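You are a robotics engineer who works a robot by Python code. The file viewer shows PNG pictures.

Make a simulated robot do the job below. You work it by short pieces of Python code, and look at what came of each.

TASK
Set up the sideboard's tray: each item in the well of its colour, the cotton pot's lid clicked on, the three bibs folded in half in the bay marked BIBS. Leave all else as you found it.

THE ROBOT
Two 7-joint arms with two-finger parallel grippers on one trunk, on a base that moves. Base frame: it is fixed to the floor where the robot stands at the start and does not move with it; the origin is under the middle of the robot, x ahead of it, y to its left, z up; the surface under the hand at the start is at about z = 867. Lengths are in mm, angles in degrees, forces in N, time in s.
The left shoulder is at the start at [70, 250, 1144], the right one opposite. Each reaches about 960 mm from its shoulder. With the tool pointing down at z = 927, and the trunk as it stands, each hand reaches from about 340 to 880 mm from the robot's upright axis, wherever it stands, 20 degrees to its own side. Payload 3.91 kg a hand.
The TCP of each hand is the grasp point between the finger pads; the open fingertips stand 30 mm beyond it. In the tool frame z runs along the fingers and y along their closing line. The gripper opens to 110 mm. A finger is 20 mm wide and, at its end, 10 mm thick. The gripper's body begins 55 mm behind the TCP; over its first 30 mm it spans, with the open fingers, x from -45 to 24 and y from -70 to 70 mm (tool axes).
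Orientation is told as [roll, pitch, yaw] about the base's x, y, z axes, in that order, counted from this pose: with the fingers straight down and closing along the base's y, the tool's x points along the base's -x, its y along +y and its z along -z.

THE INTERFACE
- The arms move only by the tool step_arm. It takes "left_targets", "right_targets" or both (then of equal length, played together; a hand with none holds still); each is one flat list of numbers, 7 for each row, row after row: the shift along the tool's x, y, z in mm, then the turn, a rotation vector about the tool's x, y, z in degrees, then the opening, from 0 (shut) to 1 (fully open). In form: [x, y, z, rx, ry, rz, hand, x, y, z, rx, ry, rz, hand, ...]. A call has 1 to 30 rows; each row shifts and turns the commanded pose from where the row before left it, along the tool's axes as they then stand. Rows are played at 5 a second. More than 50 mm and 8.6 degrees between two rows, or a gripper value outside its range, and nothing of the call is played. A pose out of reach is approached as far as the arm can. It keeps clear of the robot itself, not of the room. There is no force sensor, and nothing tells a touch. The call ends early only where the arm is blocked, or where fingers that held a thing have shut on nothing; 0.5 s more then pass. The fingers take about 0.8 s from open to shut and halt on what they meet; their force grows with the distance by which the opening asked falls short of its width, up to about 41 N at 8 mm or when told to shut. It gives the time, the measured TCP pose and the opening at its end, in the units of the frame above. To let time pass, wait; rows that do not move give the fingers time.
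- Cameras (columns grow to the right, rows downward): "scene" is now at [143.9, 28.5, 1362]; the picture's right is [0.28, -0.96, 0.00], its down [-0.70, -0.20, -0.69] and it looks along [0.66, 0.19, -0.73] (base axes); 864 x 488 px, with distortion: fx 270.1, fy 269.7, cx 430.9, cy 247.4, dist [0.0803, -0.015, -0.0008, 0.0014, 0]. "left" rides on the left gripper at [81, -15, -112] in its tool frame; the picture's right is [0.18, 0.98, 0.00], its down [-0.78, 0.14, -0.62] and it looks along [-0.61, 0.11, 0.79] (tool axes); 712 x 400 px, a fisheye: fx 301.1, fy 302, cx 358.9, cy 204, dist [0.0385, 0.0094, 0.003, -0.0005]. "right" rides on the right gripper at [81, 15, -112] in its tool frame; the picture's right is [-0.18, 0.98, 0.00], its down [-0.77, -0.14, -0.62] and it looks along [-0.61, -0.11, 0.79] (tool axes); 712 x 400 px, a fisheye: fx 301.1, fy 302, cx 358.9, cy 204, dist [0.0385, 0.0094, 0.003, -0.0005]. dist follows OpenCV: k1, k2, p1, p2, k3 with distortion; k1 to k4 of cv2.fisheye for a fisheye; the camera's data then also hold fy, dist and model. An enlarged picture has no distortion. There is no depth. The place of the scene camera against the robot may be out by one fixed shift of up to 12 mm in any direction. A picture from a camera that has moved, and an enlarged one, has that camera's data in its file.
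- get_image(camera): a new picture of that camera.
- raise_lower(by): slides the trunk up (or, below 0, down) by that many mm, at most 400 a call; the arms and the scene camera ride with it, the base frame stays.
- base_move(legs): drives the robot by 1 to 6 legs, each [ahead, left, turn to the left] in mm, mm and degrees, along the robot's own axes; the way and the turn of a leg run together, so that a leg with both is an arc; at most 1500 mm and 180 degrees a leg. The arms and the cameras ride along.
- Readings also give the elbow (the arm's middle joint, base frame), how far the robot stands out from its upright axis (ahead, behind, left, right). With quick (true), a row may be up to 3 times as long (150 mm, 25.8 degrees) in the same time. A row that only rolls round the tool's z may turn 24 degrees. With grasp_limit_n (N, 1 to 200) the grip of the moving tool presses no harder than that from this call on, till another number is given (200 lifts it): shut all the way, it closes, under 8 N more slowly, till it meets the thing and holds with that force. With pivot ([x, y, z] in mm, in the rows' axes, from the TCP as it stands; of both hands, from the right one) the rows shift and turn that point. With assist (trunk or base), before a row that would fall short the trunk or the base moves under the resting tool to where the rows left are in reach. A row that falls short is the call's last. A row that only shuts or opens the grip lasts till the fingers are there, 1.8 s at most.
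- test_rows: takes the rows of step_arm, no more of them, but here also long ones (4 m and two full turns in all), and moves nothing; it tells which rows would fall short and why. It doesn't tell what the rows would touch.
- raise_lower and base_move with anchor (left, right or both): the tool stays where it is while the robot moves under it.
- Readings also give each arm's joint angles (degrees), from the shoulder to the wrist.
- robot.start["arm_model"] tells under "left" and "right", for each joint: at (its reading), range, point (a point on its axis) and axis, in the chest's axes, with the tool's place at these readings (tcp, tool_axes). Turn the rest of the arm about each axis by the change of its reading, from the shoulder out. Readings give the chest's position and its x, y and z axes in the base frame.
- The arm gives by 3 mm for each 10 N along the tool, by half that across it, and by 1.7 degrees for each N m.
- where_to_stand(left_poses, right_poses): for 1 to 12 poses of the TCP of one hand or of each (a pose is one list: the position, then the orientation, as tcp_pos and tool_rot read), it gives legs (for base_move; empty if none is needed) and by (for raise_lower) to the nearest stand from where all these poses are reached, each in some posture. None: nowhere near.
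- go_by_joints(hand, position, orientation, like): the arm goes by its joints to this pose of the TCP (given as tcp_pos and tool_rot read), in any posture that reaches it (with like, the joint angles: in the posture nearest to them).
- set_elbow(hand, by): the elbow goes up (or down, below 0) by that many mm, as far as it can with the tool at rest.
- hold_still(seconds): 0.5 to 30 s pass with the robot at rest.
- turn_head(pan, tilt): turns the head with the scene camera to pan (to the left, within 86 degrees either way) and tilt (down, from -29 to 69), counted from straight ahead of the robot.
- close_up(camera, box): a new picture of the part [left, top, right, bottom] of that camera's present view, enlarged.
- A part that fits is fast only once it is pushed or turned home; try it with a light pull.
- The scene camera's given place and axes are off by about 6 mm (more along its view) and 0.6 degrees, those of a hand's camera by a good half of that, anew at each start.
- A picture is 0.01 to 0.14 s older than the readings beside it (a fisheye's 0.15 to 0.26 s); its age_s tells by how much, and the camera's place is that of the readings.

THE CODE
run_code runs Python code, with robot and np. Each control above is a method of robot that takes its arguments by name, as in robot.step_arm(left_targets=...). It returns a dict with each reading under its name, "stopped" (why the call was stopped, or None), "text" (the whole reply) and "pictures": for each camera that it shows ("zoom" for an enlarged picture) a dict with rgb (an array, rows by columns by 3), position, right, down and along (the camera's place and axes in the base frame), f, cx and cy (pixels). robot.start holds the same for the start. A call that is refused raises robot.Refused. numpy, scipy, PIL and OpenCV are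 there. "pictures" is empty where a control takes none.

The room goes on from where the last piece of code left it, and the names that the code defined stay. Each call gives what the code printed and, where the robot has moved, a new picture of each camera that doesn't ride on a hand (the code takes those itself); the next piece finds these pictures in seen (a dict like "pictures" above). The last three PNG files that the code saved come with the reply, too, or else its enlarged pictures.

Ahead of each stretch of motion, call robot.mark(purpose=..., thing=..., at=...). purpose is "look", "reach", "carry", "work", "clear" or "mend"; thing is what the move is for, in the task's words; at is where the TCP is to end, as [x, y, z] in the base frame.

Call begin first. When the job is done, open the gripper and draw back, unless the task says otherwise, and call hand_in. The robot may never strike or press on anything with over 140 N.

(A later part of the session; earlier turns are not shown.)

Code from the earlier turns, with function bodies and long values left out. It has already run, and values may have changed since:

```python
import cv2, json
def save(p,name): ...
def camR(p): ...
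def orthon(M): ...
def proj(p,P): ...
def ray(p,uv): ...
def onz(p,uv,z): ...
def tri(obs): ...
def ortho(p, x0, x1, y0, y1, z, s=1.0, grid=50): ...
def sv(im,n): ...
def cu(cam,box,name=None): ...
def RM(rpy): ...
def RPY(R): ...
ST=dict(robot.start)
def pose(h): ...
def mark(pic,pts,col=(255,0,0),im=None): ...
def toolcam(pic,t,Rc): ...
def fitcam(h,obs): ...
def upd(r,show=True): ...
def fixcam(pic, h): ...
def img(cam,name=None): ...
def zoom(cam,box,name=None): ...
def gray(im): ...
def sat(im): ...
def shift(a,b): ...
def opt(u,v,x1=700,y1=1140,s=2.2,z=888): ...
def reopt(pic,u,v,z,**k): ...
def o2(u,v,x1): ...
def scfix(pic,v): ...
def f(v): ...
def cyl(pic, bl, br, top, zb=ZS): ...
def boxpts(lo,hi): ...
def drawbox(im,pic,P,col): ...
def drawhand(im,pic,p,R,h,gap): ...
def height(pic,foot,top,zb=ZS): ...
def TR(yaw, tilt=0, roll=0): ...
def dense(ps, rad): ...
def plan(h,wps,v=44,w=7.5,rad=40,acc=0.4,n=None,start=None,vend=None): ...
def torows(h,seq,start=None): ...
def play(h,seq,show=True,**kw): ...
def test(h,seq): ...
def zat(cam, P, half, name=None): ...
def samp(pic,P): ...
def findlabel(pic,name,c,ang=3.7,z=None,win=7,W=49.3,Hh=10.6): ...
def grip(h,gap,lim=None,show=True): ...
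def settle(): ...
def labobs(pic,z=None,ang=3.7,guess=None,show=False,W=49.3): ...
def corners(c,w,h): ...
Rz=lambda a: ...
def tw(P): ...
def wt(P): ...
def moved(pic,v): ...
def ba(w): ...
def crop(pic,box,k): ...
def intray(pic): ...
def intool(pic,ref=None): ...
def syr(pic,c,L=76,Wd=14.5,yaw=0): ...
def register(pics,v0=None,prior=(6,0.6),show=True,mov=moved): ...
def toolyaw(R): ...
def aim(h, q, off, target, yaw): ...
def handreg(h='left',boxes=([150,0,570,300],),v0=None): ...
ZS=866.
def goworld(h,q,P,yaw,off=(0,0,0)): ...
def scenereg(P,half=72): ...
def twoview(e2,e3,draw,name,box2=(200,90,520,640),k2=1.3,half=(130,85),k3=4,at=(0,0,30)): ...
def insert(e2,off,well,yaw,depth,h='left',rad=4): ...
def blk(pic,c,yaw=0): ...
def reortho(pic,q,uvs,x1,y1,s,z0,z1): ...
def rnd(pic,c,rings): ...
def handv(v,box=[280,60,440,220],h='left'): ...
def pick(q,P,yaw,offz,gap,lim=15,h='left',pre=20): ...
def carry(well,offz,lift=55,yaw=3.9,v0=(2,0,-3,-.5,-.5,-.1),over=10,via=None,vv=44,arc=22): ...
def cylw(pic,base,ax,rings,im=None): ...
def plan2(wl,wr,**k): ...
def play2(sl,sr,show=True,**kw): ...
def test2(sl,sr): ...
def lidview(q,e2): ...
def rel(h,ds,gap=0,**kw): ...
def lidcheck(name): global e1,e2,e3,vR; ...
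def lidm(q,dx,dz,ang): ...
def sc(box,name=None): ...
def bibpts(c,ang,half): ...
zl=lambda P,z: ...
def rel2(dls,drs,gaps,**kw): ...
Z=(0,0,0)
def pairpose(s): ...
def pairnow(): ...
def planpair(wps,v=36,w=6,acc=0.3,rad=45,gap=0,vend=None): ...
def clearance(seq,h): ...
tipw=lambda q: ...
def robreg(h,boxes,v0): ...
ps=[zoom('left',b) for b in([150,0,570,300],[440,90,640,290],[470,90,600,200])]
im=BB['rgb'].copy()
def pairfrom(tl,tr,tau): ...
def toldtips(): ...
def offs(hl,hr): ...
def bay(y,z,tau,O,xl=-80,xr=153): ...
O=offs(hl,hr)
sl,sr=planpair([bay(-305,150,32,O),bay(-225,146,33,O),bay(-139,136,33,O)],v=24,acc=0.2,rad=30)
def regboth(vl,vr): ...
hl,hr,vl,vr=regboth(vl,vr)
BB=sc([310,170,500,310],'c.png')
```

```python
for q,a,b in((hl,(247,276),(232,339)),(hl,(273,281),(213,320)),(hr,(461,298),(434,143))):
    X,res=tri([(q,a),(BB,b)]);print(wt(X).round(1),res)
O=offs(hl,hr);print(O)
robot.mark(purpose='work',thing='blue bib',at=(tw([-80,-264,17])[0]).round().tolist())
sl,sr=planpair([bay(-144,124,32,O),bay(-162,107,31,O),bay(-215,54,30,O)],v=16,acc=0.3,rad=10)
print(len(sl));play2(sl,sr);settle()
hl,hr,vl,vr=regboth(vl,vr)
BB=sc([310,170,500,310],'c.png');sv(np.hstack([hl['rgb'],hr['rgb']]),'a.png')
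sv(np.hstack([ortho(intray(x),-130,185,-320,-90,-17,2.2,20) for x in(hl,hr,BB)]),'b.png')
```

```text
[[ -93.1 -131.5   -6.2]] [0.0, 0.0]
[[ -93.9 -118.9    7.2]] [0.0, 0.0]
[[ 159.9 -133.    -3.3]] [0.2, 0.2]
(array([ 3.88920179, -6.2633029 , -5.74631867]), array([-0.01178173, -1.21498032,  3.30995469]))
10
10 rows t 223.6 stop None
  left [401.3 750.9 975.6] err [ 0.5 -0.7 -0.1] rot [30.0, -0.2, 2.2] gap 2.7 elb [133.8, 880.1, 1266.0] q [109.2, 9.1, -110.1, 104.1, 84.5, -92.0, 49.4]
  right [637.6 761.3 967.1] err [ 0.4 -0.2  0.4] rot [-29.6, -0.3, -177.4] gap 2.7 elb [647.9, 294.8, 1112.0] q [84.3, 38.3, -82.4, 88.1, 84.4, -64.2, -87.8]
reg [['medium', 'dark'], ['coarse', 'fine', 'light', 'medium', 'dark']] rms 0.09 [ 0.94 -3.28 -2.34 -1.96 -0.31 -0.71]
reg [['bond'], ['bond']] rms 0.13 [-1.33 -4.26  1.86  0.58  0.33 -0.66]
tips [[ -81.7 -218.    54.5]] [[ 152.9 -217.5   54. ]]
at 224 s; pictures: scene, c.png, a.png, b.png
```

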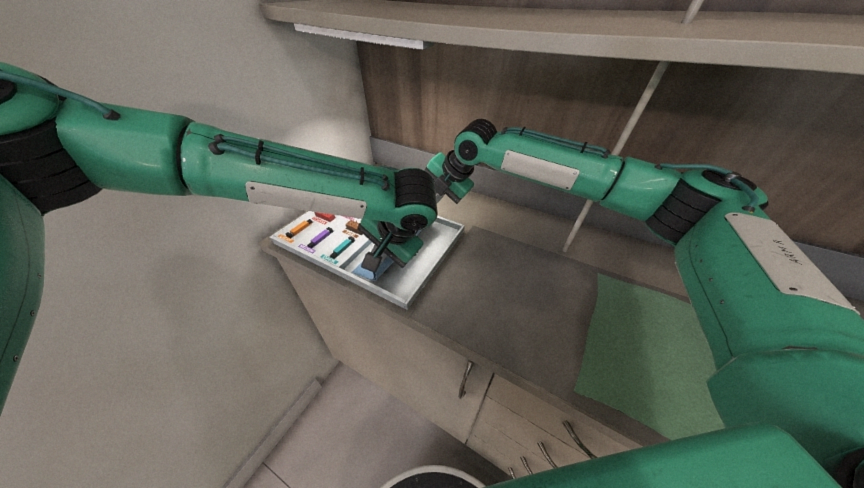

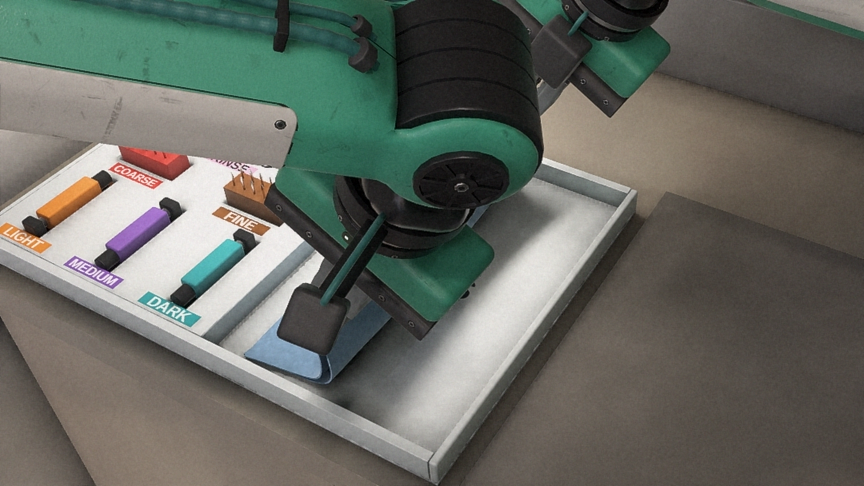

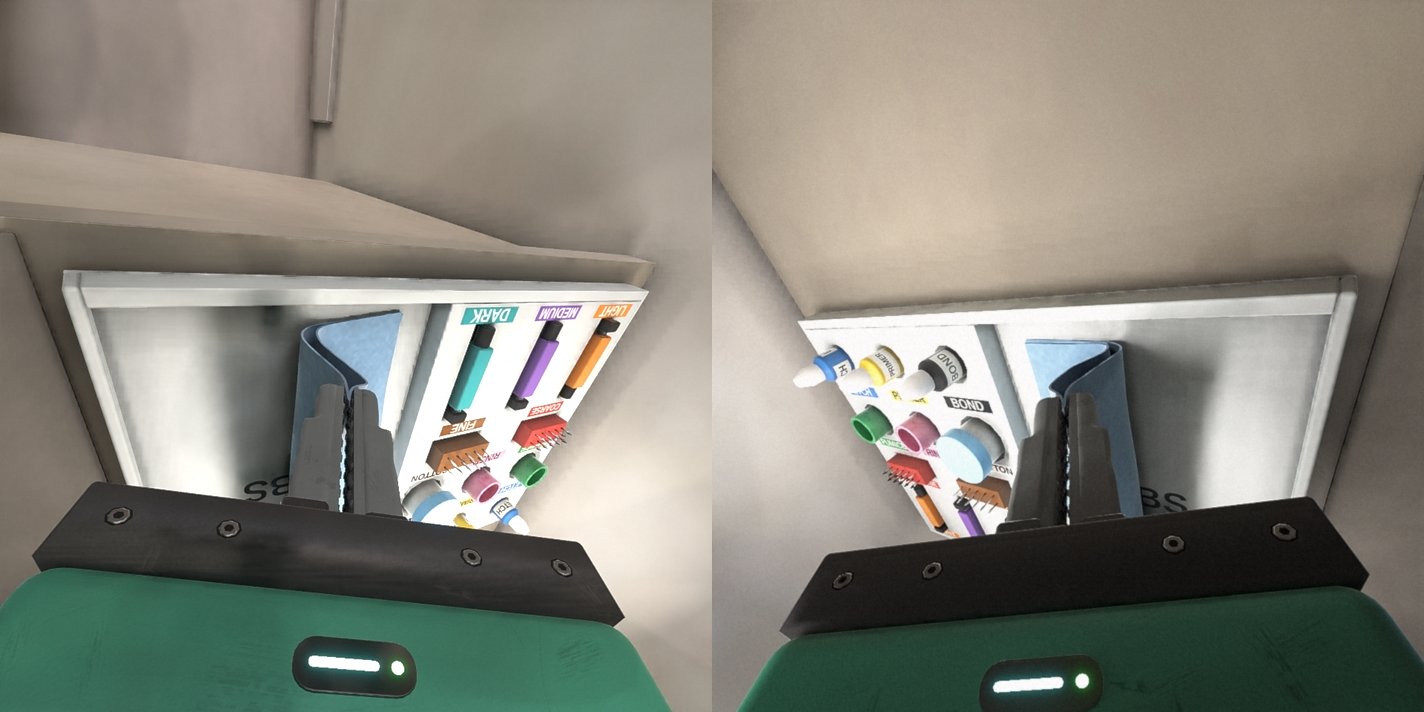

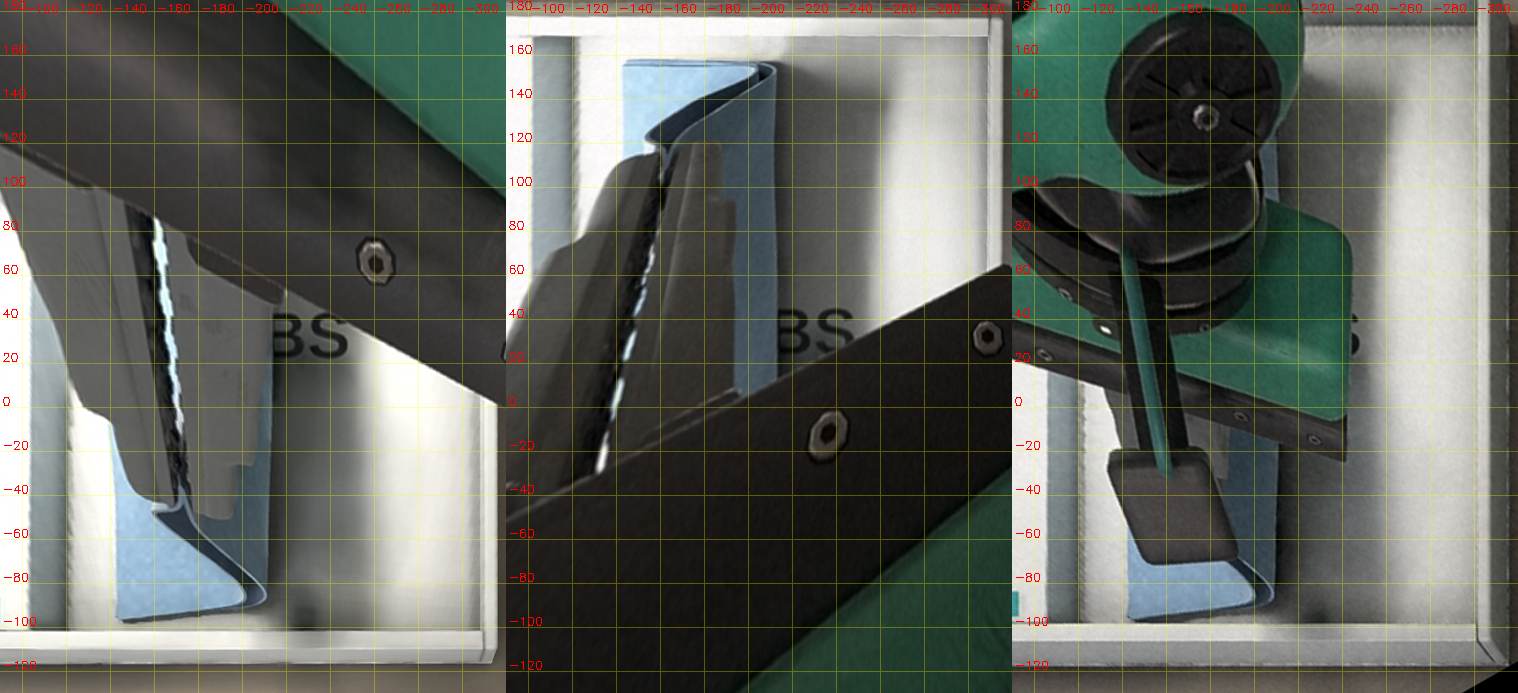

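```python
O=offs(hl,hr);print(O)
sl,sr=planpair([bay(-262,10,26,O,-80.5,153),bay(-280,-8,25,O,-80.5,153)],v=16,acc=0.3,rad=8)
print(len(sl));play2(sl,sr);settle()
def handpics(name):
    a=handv(vl,[230,60,490,320],'left');b=handv(vr,[230,60,490,320],'right');sv(np.hstack([a['rgb'],b['rgb']]),name);return a,b
handpics('a.png')
robot.mark(purpose='clear',thing='blue bib',at=(pose('left')[0]+[0,-25,60]).round().tolist())
rel2([Z],[Z],[14]);settle();handpics('b.png');
```

```text
(array([ 2.11107334, -8.50817854, -5.23036575]), array([-0.11320645, -3.33735853,  2.67065139]))
8
8 rows t 226.2 stop None
  left [406.1 690.5 914.5] err [-0.1 -0.7  0.1] rot [25.1, 0.0, 2.4] gap 2.7 elb [172.1, 862.0, 1223.9] q [102.9, 3.4, -110.6, 103.4, 83.8, -88.7, 56.3]
  right [641.3 701.3 905.8] err [-0.1  0.2 -0.7] rot [-25.1, 0.2, -177.3] gap 2.7 elb [651.0, 248.0, 1095.0] q [80.7, 44.7, -85.7, 94.5, 81.8, -63.0, -87.6]
t 227.2 stopped: None
  left [406.2, 691.3, 914.6] [25.1, 0.1, 2.4] gap 13.6 elb [172.1, 862.0, 1223.9] q [102.9, 3.5, -110.6, 103.3, 83.8, -88.7, 56.1]
  right [641.7, 701.8, 905.9] [-25.1, 0.1, -177.4] gap 13.9 elb [650.9, 248.8, 1094.7] q [80.7, 44.7, -85.7, 94.3, 81.9, -63.0, -87.7]
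at 228 s; pictures: scene, a.png, b.png
```

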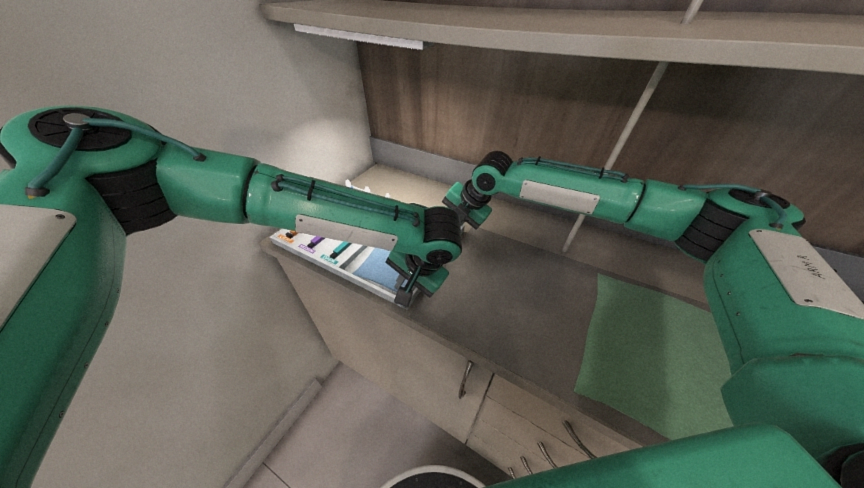

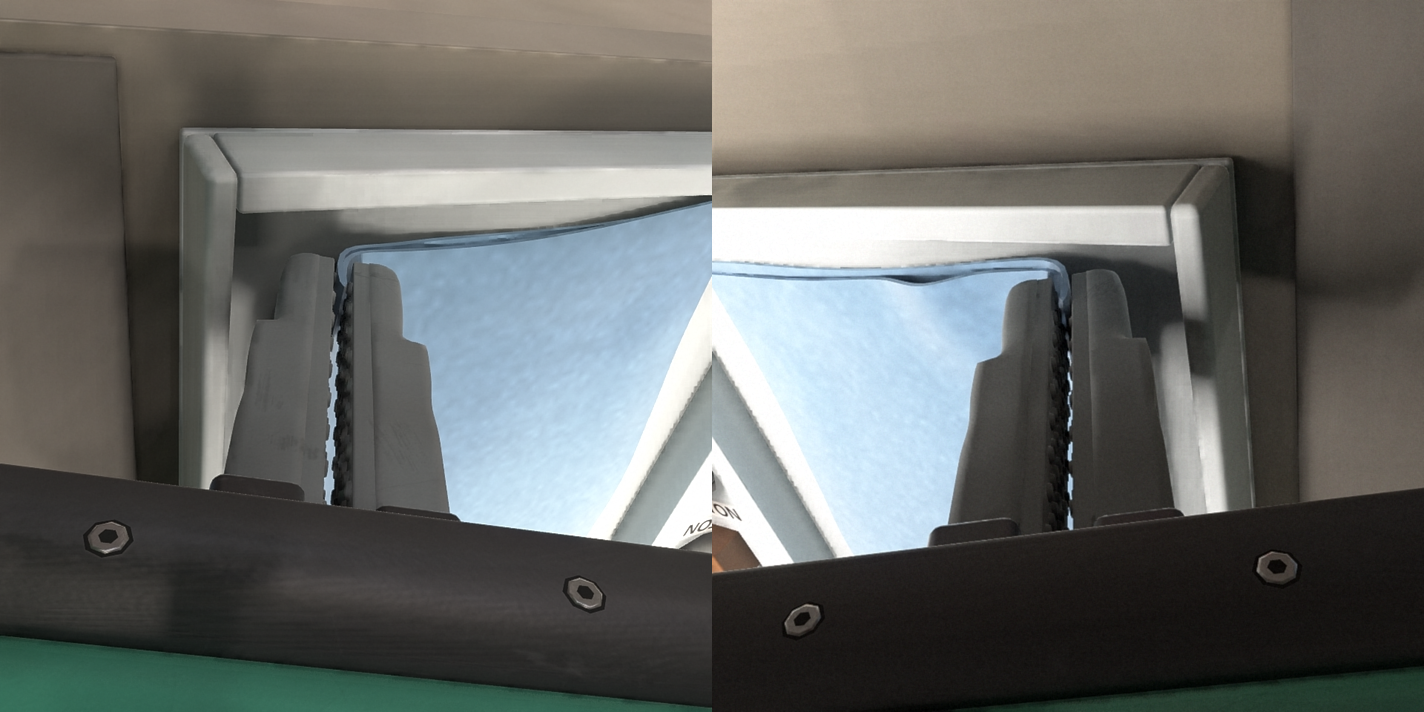

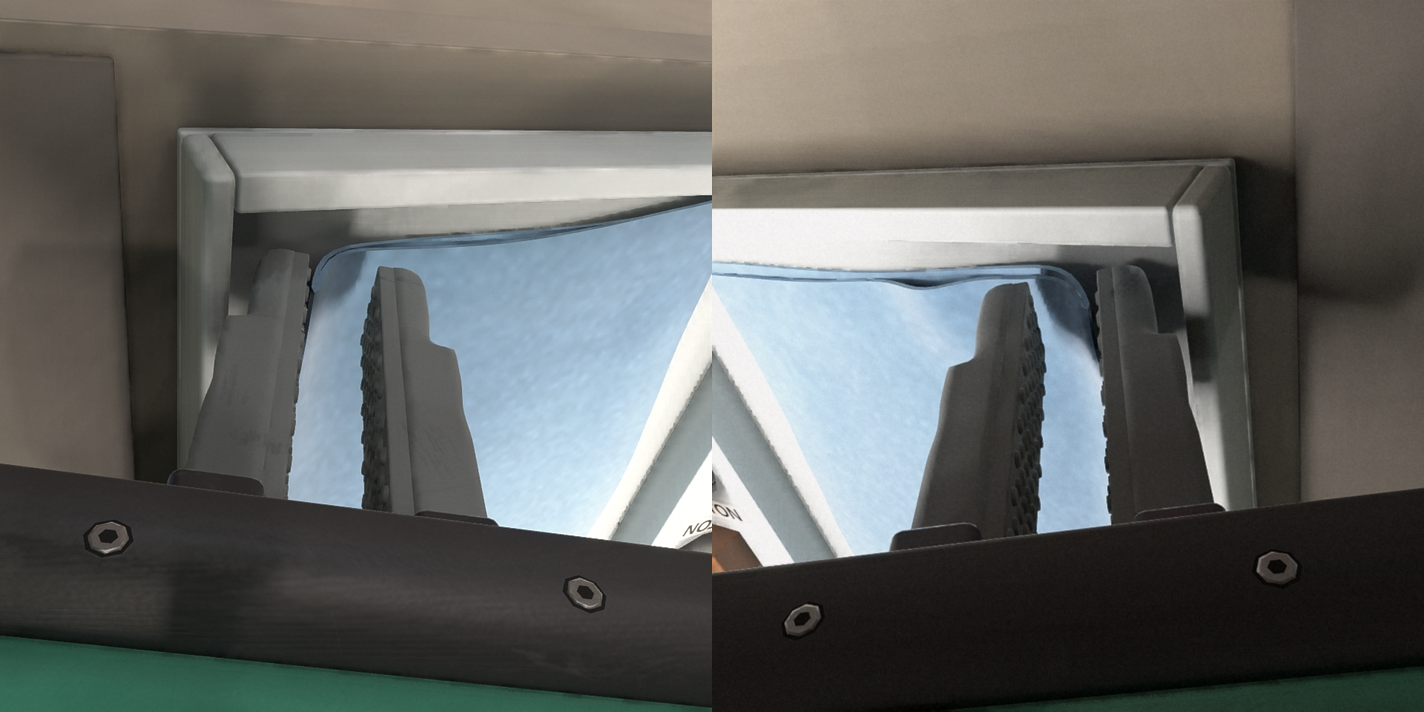

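```python
GG=sc([560,250,830,470]);sv(ortho(GG,360,760,-100,400,ZS+3,2,20),'b.png')
def turned(s,dth):
    b=np.array(ST['robot x, y, heading'][:2]+[0.]);s=np.array(s,float);s[:3]=b+Rz(dth)@(s[:3]-b);s[3]+=dth;return s
HG_=3.7;dth=HG_-ST['robot x, y, heading'][2]
s0=pairnow();ax=-(pose('left')[1][:,2]+pose('right')[1][:,2])/2
s1=s0.copy();s1[:3]+=42*ax
gre=[562,216,925,3.0,0,119,3]
sl,sr=planpair([s1,turned(gre,-dth)],rad=20,gap=14)
n=len(sl);gp=np.interp(np.arange(n),[3,n-2],[14,50]);sl=[(a,b,g_) for (a,b,_),g_ in zip(sl,gp)];sr=[(a,b,g_) for (a,b,_),g_ in zip(sr,gp)]
print(n,clearance(sr,'right'),turned(gre,-dth).round());test2(sl,sr)
robot.mark(purpose='reach',thing='green bib',at=[556,335,900])
play2(sl,sr);settle()
hl=handv(np.zeros(6),[150,0,570,300],'left');sv(hl['rgb'],'a.png')
```

```text
13 (57, 1190) [519. 607. 925.  45.   0. 119.   3.]
every row is in reach
13 rows t 230.7 stop None
  left [435.5 692.  957.6] err [ 0.3  0.2 -0.4] rot [-0.3, 0.2, -44.9] gap 49.6 elb [131.9, 901.1, 1200.0] q [98.9, 11.6, -99.1, 96.3, 98.1, -82.0, -6.8]
  right [602.  522.2 951.6] err [-0.3 -0.2 -0.4] rot [0.0, 0.0, 134.4] gap 49.6 elb [647.9, 153.1, 1137.9] q [88.9, 58.8, -88.1, 114.5, 89.6, -91.0, -33.5]
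at 231 s; pictures: scene, b.png, a.png
```

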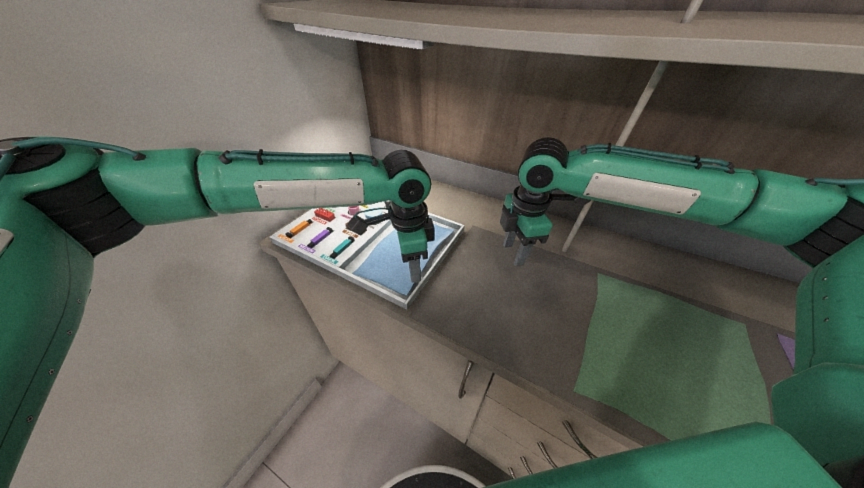

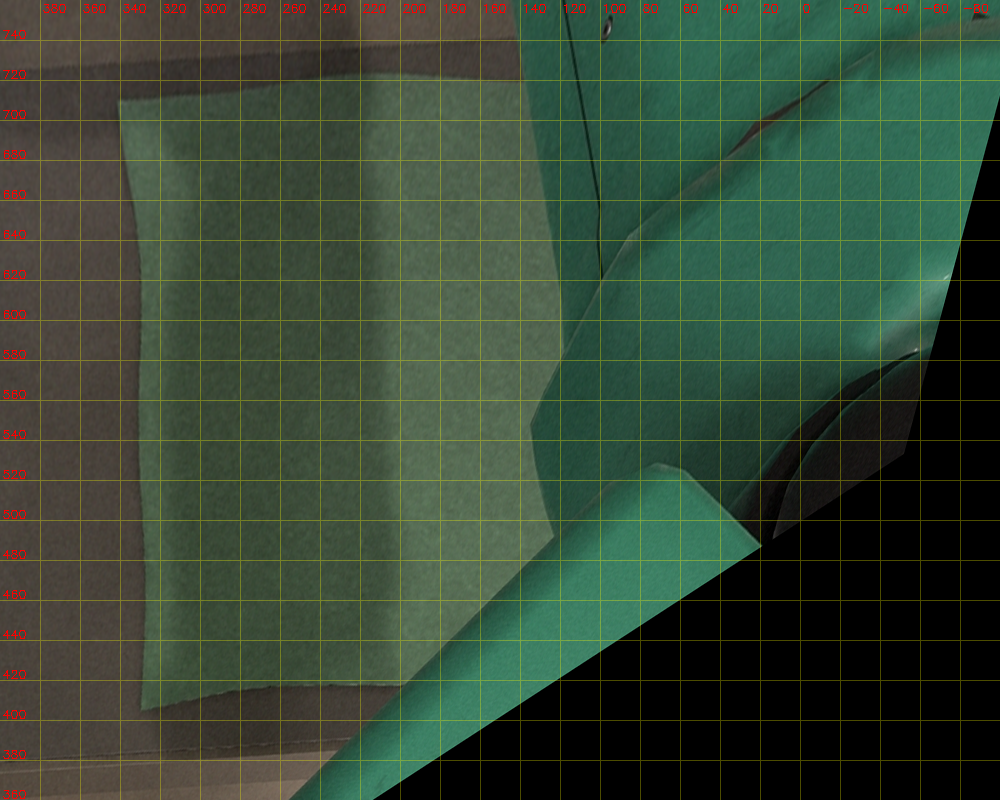

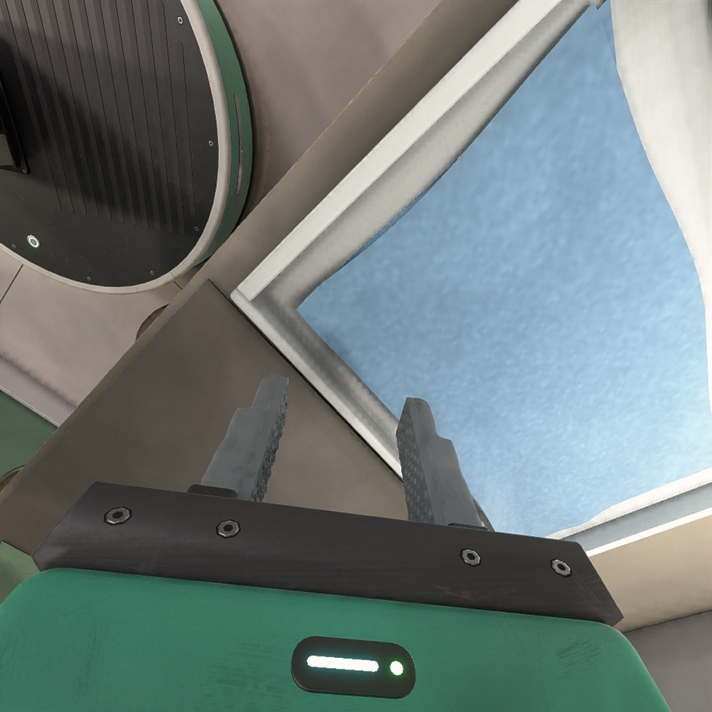

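```python
r=upd(robot.base_move(legs=[[0,0,round(dth,1)]]));print(r['robot x, y, heading'],r['stands out']);settle()
def bibviews(box,name='b.png'):
    hl=handv([0,0,-3.5,-.5,-.3,-.2],[130,0,590,300],'left');hr=handv([0,0,2.3,0,0,-.4],[130,0,590,300],'right')
    sv(np.hstack([ortho(x,*box,ZS+3,2,20) for x in (hl,hr)]),name);print(hl['tcp'].round(1),hr['tcp'].round(1));return hl,hr
hl,hr=bibviews((370,770,30,400))
```

```text
t 233.5 stopped: None
  left [557.4, 354.3, 957.7] [-0.2, 0.1, -84.6] gap 49.6 elb [457.0, 708.9, 1200.1] q [99.0, 11.7, -99.1, 96.3, 98.0, -82.0, -6.7]
  right [576.7, 117.3, 951.8] [0.0, 0.0, 94.7] gap 49.6 elb [376.0, -196.0, 1137.0] q [88.9, 58.8, -88.1, 114.5, 89.6, -91.0, -33.6]
[22.1, 356.7, 5.2] [580.0, 290.0, 370.0, 660.0]
[557.2 352.5 954.3] [578.3 115.1 953.7]
at 234 s; pictures: scene, b.png
```

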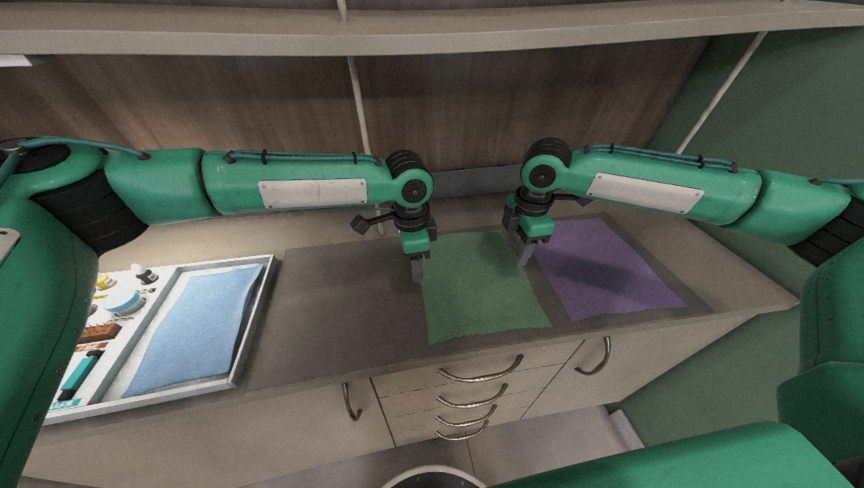

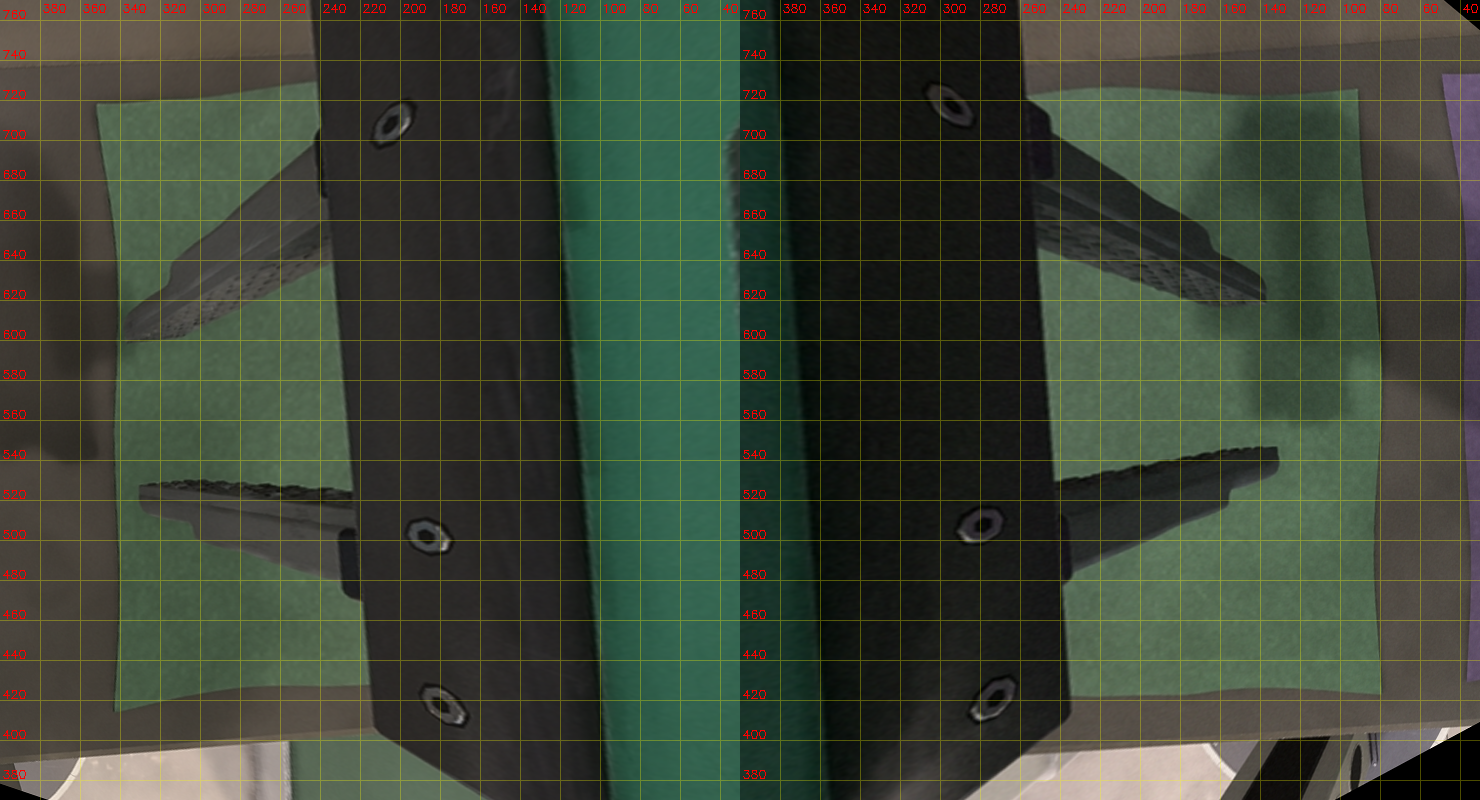

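```python
T1=sc([60,235,300,420],'c.png')
def pinch(hl,hr,PL,PR,zl,zr,ang,shut=True):
    pl,_=pose('left');pr,_=pose('right')
    tl=pl+np.array([*PL,0])-hl['tcp']*[1,1,0];tr=pr+np.array([*PR,0])-hr['tcp']*[1,1,0];tl[2]=zl;tr[2]=zr
    sl,sr=plan2([(tl+[0,0,14],TR(ang-90),48),(tl,None)],[(tr+[0,0,14],TR(ang+90),48),(tr,None)],v=22,rad=10,vend=0.3)
    play2(sl,sr);return tl,tr
tl,tr=pinch(hl,hr,(566.1,331),(574.3,91),901,895.3,2.9)
ex=[pose('left')[0][2]-tl[2],pose('right')[0][2]-tr[2]];print(ex)
if min(ex)>1.2:
    rel2([Z],[Z],[0]);settle();print(ST['left_finger_gap'],ST['right_finger_gap'])
handpics('a.png');
```

```text
5 rows t 236.0 stop None
  left [565.3 332.4 903.5] err [-0.9  0.   2.5] rot [0.2, -0.2, -87.2] gap 47.6 elb [466.0, 685.0, 1164.1] q [93.9, 8.1, -101.4, 92.3, 93.2, -78.8, -9.2]
  right [572.6  92.9 897.8] err [-0.2  0.1  2.5] rot [-0.1, -0.1, 93.0] gap 46.9 elb [358.2, -210.2, 1116.8] q [83.4, 61.9, -90.0, 114.5, 84.5, -85.8, -34.7]
[np.float64(2.5), np.float64(2.5)]
t 241.1 stopped: None
  left [566.2, 332.8, 903.3] [0.3, 0.0, -87.2] gap 2.4 elb [465.9, 683.9, 1170.3] q [95.0, 7.9, -102.4, 92.3, 94.1, -78.0, -9.3]
  right [573.4, 93.2, 897.6] [0.1, 0.0, 93.2] gap 2.7 elb [359.0, -208.8, 1118.9] q [84.4, 61.7, -91.0, 114.3, 85.0, -85.7, -34.9]
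2.4 2.7
at 242 s; pictures: scene, c.png, a.png
```

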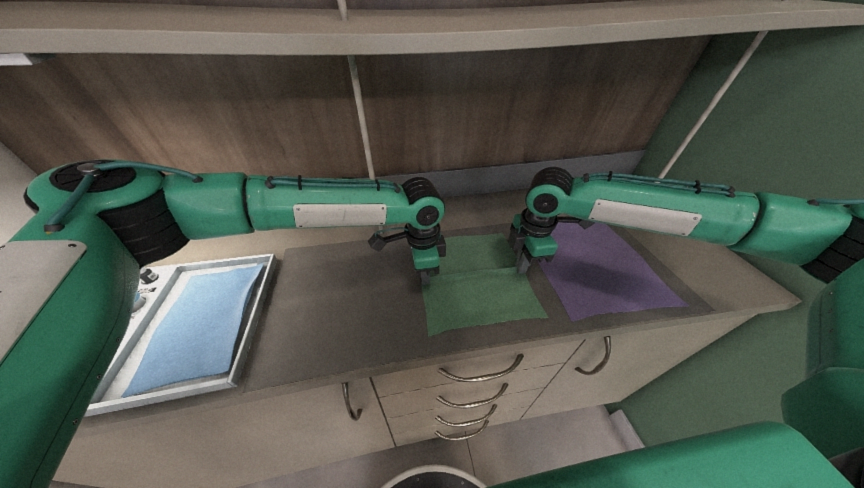

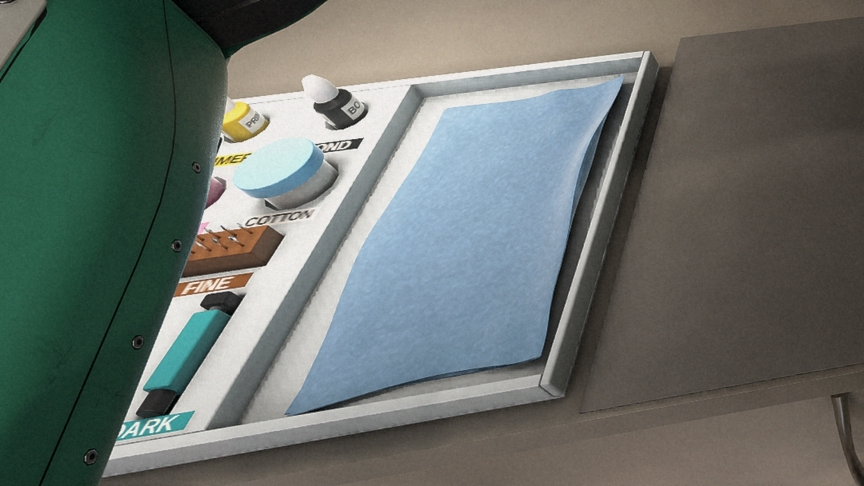

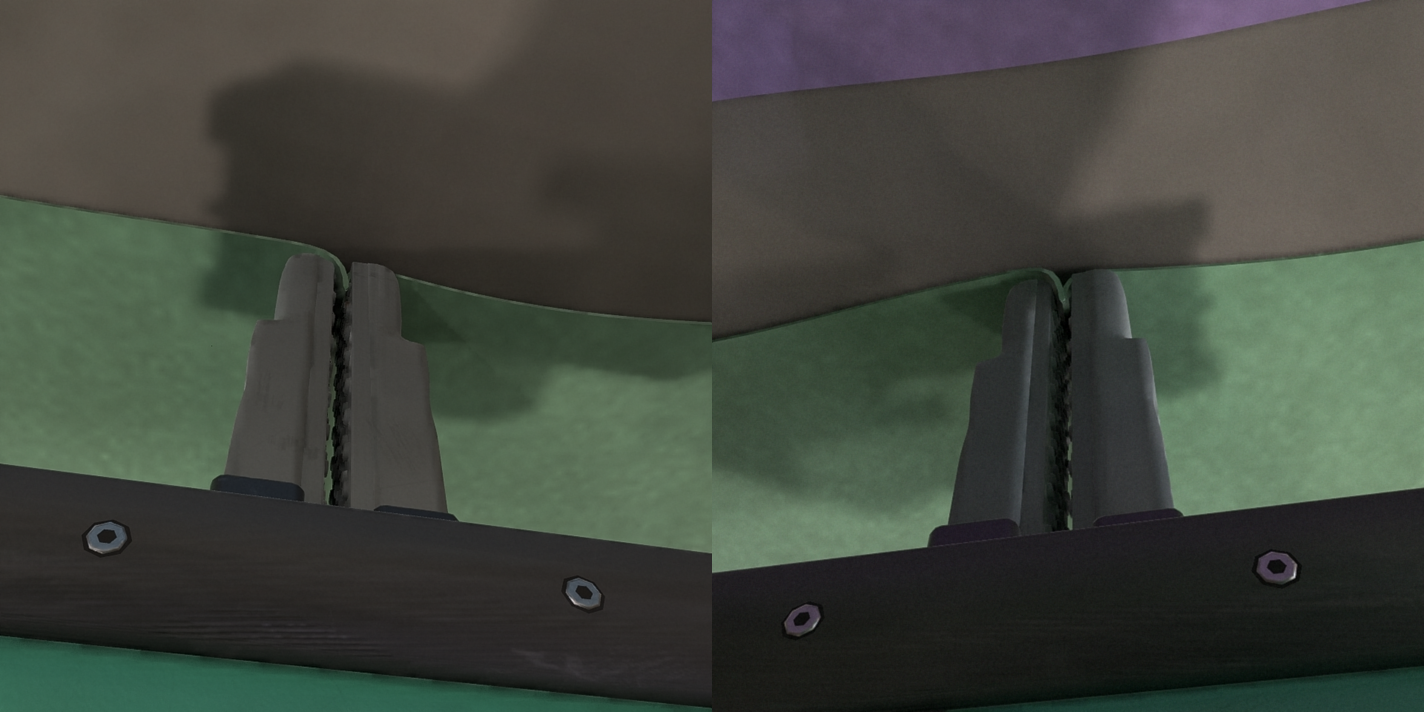

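```python
s0=pairnow();print(s0.round(1))
sl,sr=planpair([[*s0[:2],985,s0[3],14,s0[5]-0.5,s0[6]],[s0[0]-18,s0[1]+5,1043,s0[3]+10,28,119,3.5]],rad=30)
print(len(sl),clearance(sl,'left'),clearance(sr,'right'));test2(sl,sr)
robot.mark(purpose='work',thing='green bib',at=sl[-1][0].round().tolist())
play2(sl,sr)
b=np.array(ST['robot x, y, heading'][:2]+[0.])
for h in('left','right'):
    p,R=pose(h);print(h,'radii',[round(float(np.hypot(*(p+R@np.array(o,float)-b)[:2]))) for o in((88,0,-122),(0,0,-190),(0,0,30),(0,57,-55),(0,-57,-55))],round(float(np.hypot(*(np.array(ST[h+'_elbow'])-b)[:2]))))
```

```text
[5.699e+02 2.130e+02 8.705e+02 1.700e+00 1.000e-01 1.199e+02 2.900e+00]
9 (128, 1170) (317, 1145)
every row is in reach
9 rows t 244.5 stop None
  left [ 514.5  330.6 1070.7] err [ 0.5 -1.1 -2.3] rot [27.5, 0.2, -78.3] gap 2.4 elb [430.9, 679.0, 1306.9] q [114.8, 7.7, -96.8, 110.9, 85.6, -87.1, 19.1]
  right [ 560.6   97.7 1063.7] err [-1.5 -0.9 -2.3] rot [-28.0, -0.2, 101.4] gap 2.7 elb [305.0, -243.0, 1160.9] q [96.3, 70.8, -80.0, 130.3, 79.2, -84.0, -36.1]
left radii [422, 409, 506, 518, 420] 521
right radii [614, 530, 609, 539, 617] 663
at 245 s; pictures: scene
```

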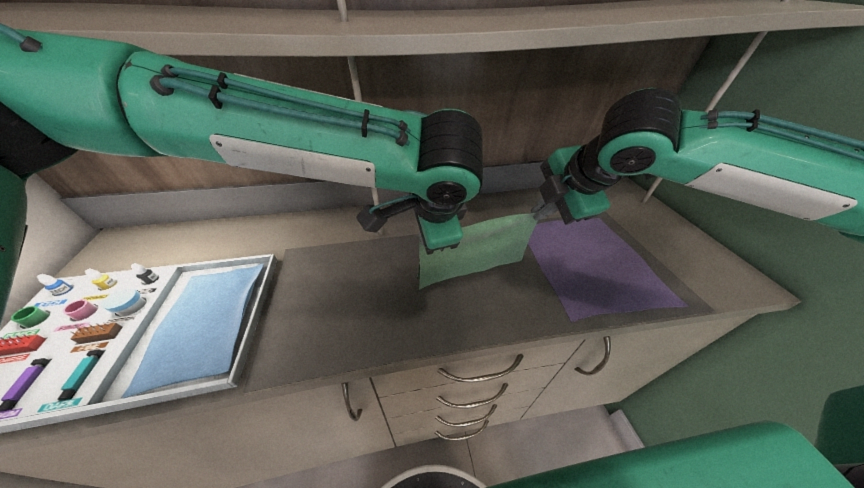

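```python
robot.mark(purpose='carry',thing='green bib',at=[398,828,1058])
r=upd(robot.base_move(legs=[[0,0,41]]));print(r['robot x, y, heading'])
OHI=(np.array([3.5,-7,-5.3]),np.array([-0.1,-1.8,3.4]))
print(pairnow().round(1))
sl,sr=planpair([bay(-325,152,32,OHI),bay(-235,148,33,OHI),bay(-143,139,33,OHI)],v=27,acc=0.25,vend=0.17,rad=45)
print(len(sl),clearance(sl,'left'),clearance(sr,'right'));test2(sl,sr)
```

```text
t 247.1 stopped: None
  left [408.5, 659.2, 1070.7] [27.6, 0.2, -36.8] gap 2.4 elb [115.0, 864.9, 1307.1] q [114.9, 7.6, -96.8, 110.9, 85.6, -87.1, 19.1]
  right [597.3, 515.0, 1063.6] [-28.0, -0.2, 142.9] gap 2.7 elb [631.0, 90.9, 1161.1] q [96.3, 70.9, -80.0, 130.3, 79.2, -84.0, -36.1]
[27.8, 353.4, 46.9]
[ 511.2  598.3 1040.6   52.7   27.8  118.8    3.5]
17 (300, 0) (46, 1279)
every row is in reach
at 247 s; pictures: scene
```

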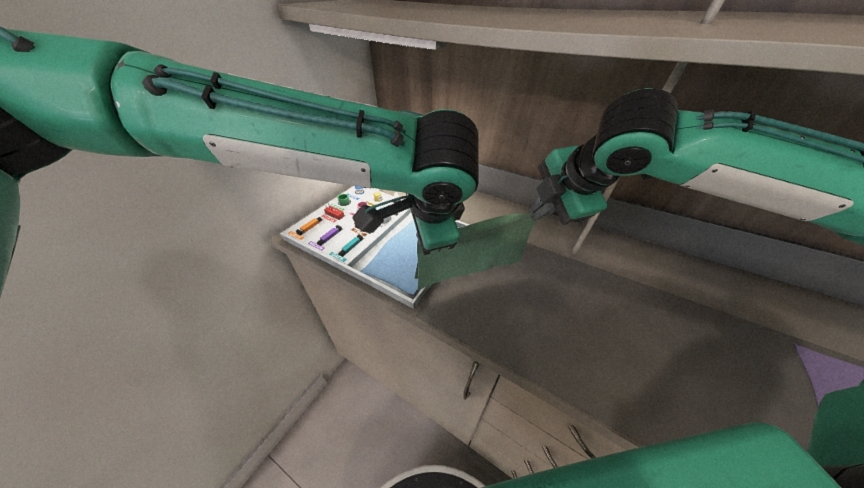

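```python
play2(sl,sr);upd(robot.hold_still(seconds=1),False)
hl,hr,vl,vr=regboth([1.97,-1.13,-2.82,-1.82,-0.51,-0.83],[-0.72,-1.28,2.54,0.25,0.39,-0.42])
BB=sc([310,170,510,315],'c.png');sv(np.hstack([hl['rgb'],hr['rgb']]),'a.png')
```

```text
17 rows t 252.4 stop None
  left [ 396.5  823.4 1059.7] err [-0.1  0.6  0.2] rot [33.0, 0.2, 2.3] gap 2.4 elb [80.0, 891.9, 1302.0] q [114.9, 14.0, -107.3, 99.3, 85.7, -95.7, 36.1]
  right [ 632.4  833.7 1051.6] err [-0.3  1.1  0.8] rot [-33.1, -0.1, -177.5] gap 2.7 elb [638.0, 361.9, 1152.1] q [91.1, 31.4, -80.7, 78.4, 88.0, -66.6, -88.5]
reg [['medium', 'dark'], ['coarse', 'light', 'medium']] rms 0.1 [ 2.2  -1.04 -2.49 -1.85 -0.51 -0.84]
reg [[], ['etch', 'primer']] rms 0.01 [ 0.03 -1.29  2.74  0.22  0.48 -0.4 ]
tips [[ -79.6 -141.6  139.2]] [[ 153.2 -141.2  139.5]]
at 254 s; pictures: scene, c.png, a.png
```

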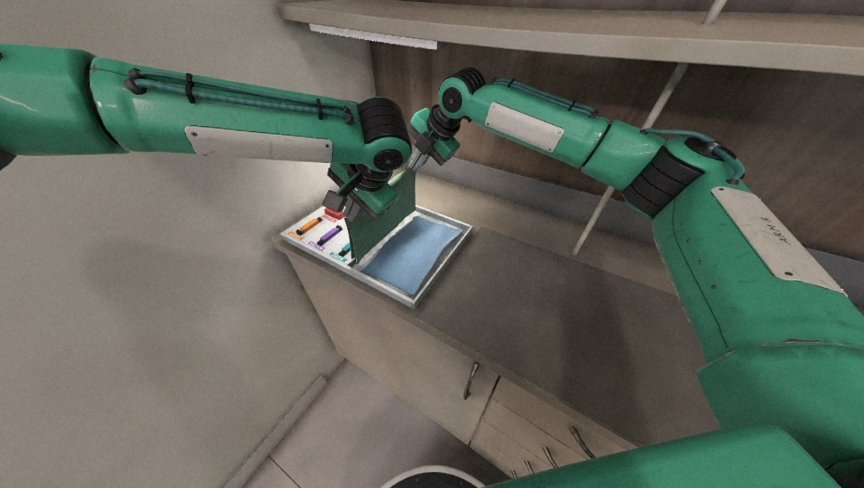

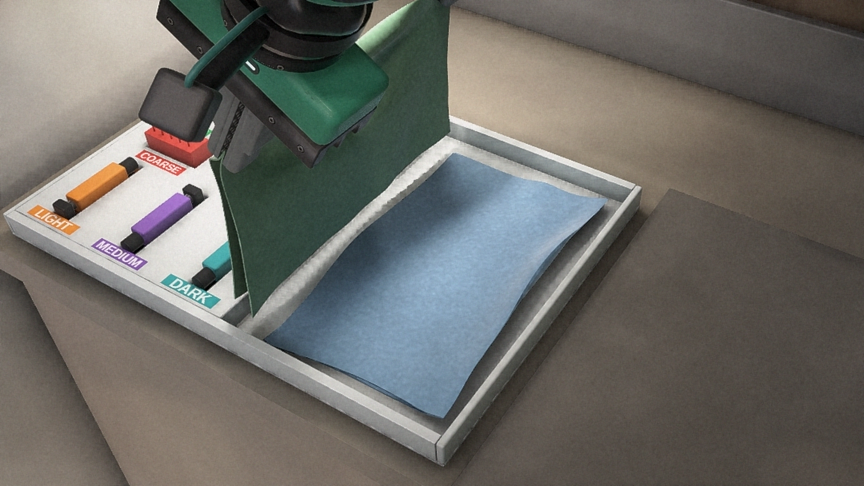

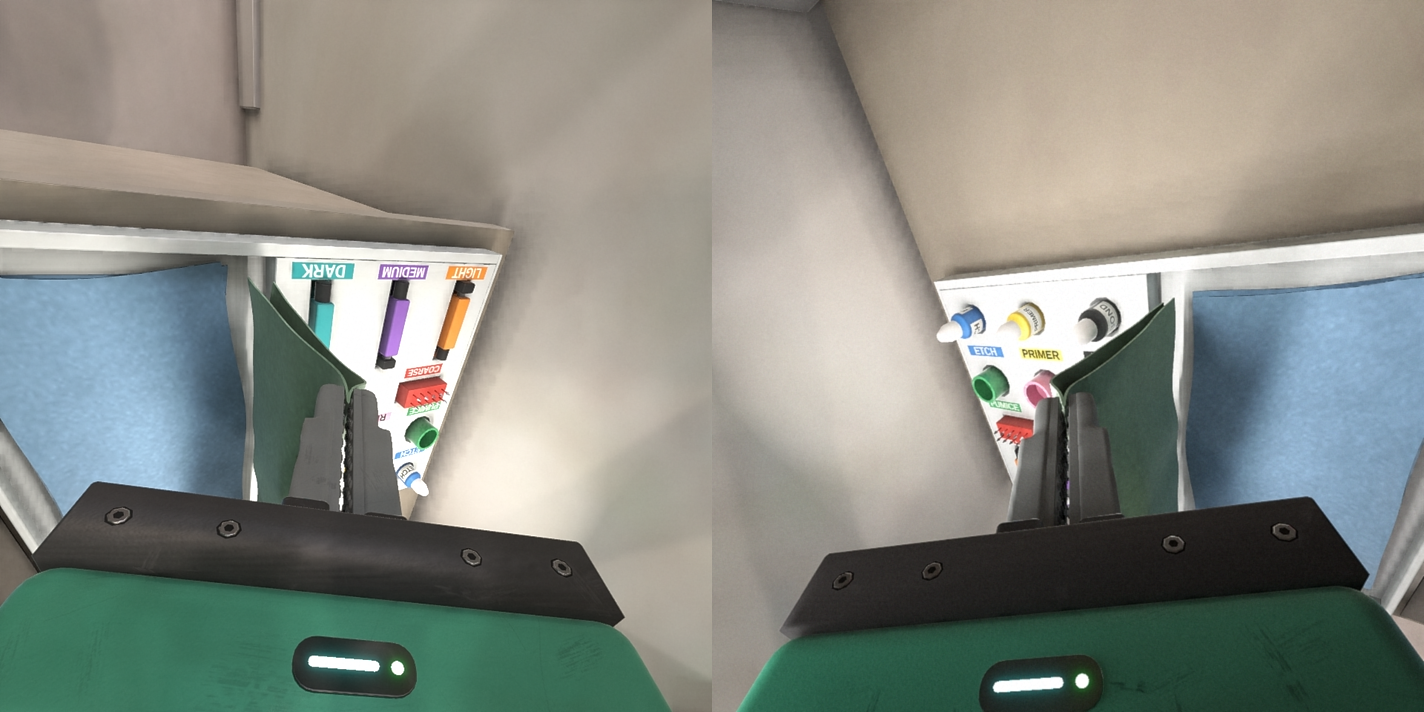

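```python
O=offs(hl,hr);print(O)
OLO=(O[0]+[-1.8,-2.2,0.5],O[1]+[-0.1,-2.1,-0.6]);OM=tuple((a+b)/2 for a,b in zip(O,OLO))
robot.mark(purpose='work',thing='green bib',at=[406,691,919])
sl,sr=planpair([bay(-145,126,32,O),bay(-161,109,31,O),bay(-215,56,29,OM),bay(-261,14,26,OLO,-80.5,153),bay(-279,-4,25,OLO,-80.5,153)],v=16,acc=0.3,rad=8)
print(len(sl));play2(sl,sr);settle()
hl,hr,vl,vr=regboth([0.94,-3.28,-2.34,-1.96,-0.31,-0.71],[-1.33,-4.26,1.86,0.58,0.33,-0.66])
sv(np.hstack([hl['rgb'],hr['rgb']]),'a.png')
sv(np.hstack([ortho(intray(x),-130,185,-320,-90,-13,2.2,20) for x in(hl,hr)]),'b.png')
```

```text
(array([ 3.90085462, -6.07555515, -5.16163862]), array([ 0.45935911, -1.25101269,  3.40684758]))
15
15 rows t 256.9 stop None
  left [406.  692.  917.3] err [-0.1  0.  -0.6] rot [25.3, -0.3, 2.2] gap 2.4 elb [164.1, 860.0, 1221.1] q [102.3, 2.0, -109.4, 102.2, 82.9, -89.3, 55.0]
  right [641.2 701.8 910.4] err [ 0.3 -0.3  0. ] rot [-25.1, 0.1, -177.8] gap 2.7 elb [656.2, 248.9, 1100.1] q [81.1, 47.5, -85.9, 96.3, 81.8, -63.1, -86.1]
reg [['dark'], []] rms 0.01 [-0.22 -3.69 -2.13 -2.04 -0.24 -0.68]
reg [[], ['bond']] rms 0.0 [-0.84 -3.03  1.74  0.35  0.42 -0.49]
tips [[ -81.9 -279.8   -4.6]] [[ 152.9 -278.6   -3.9]]
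at 257 s; pictures: scene, a.png, b.png
```

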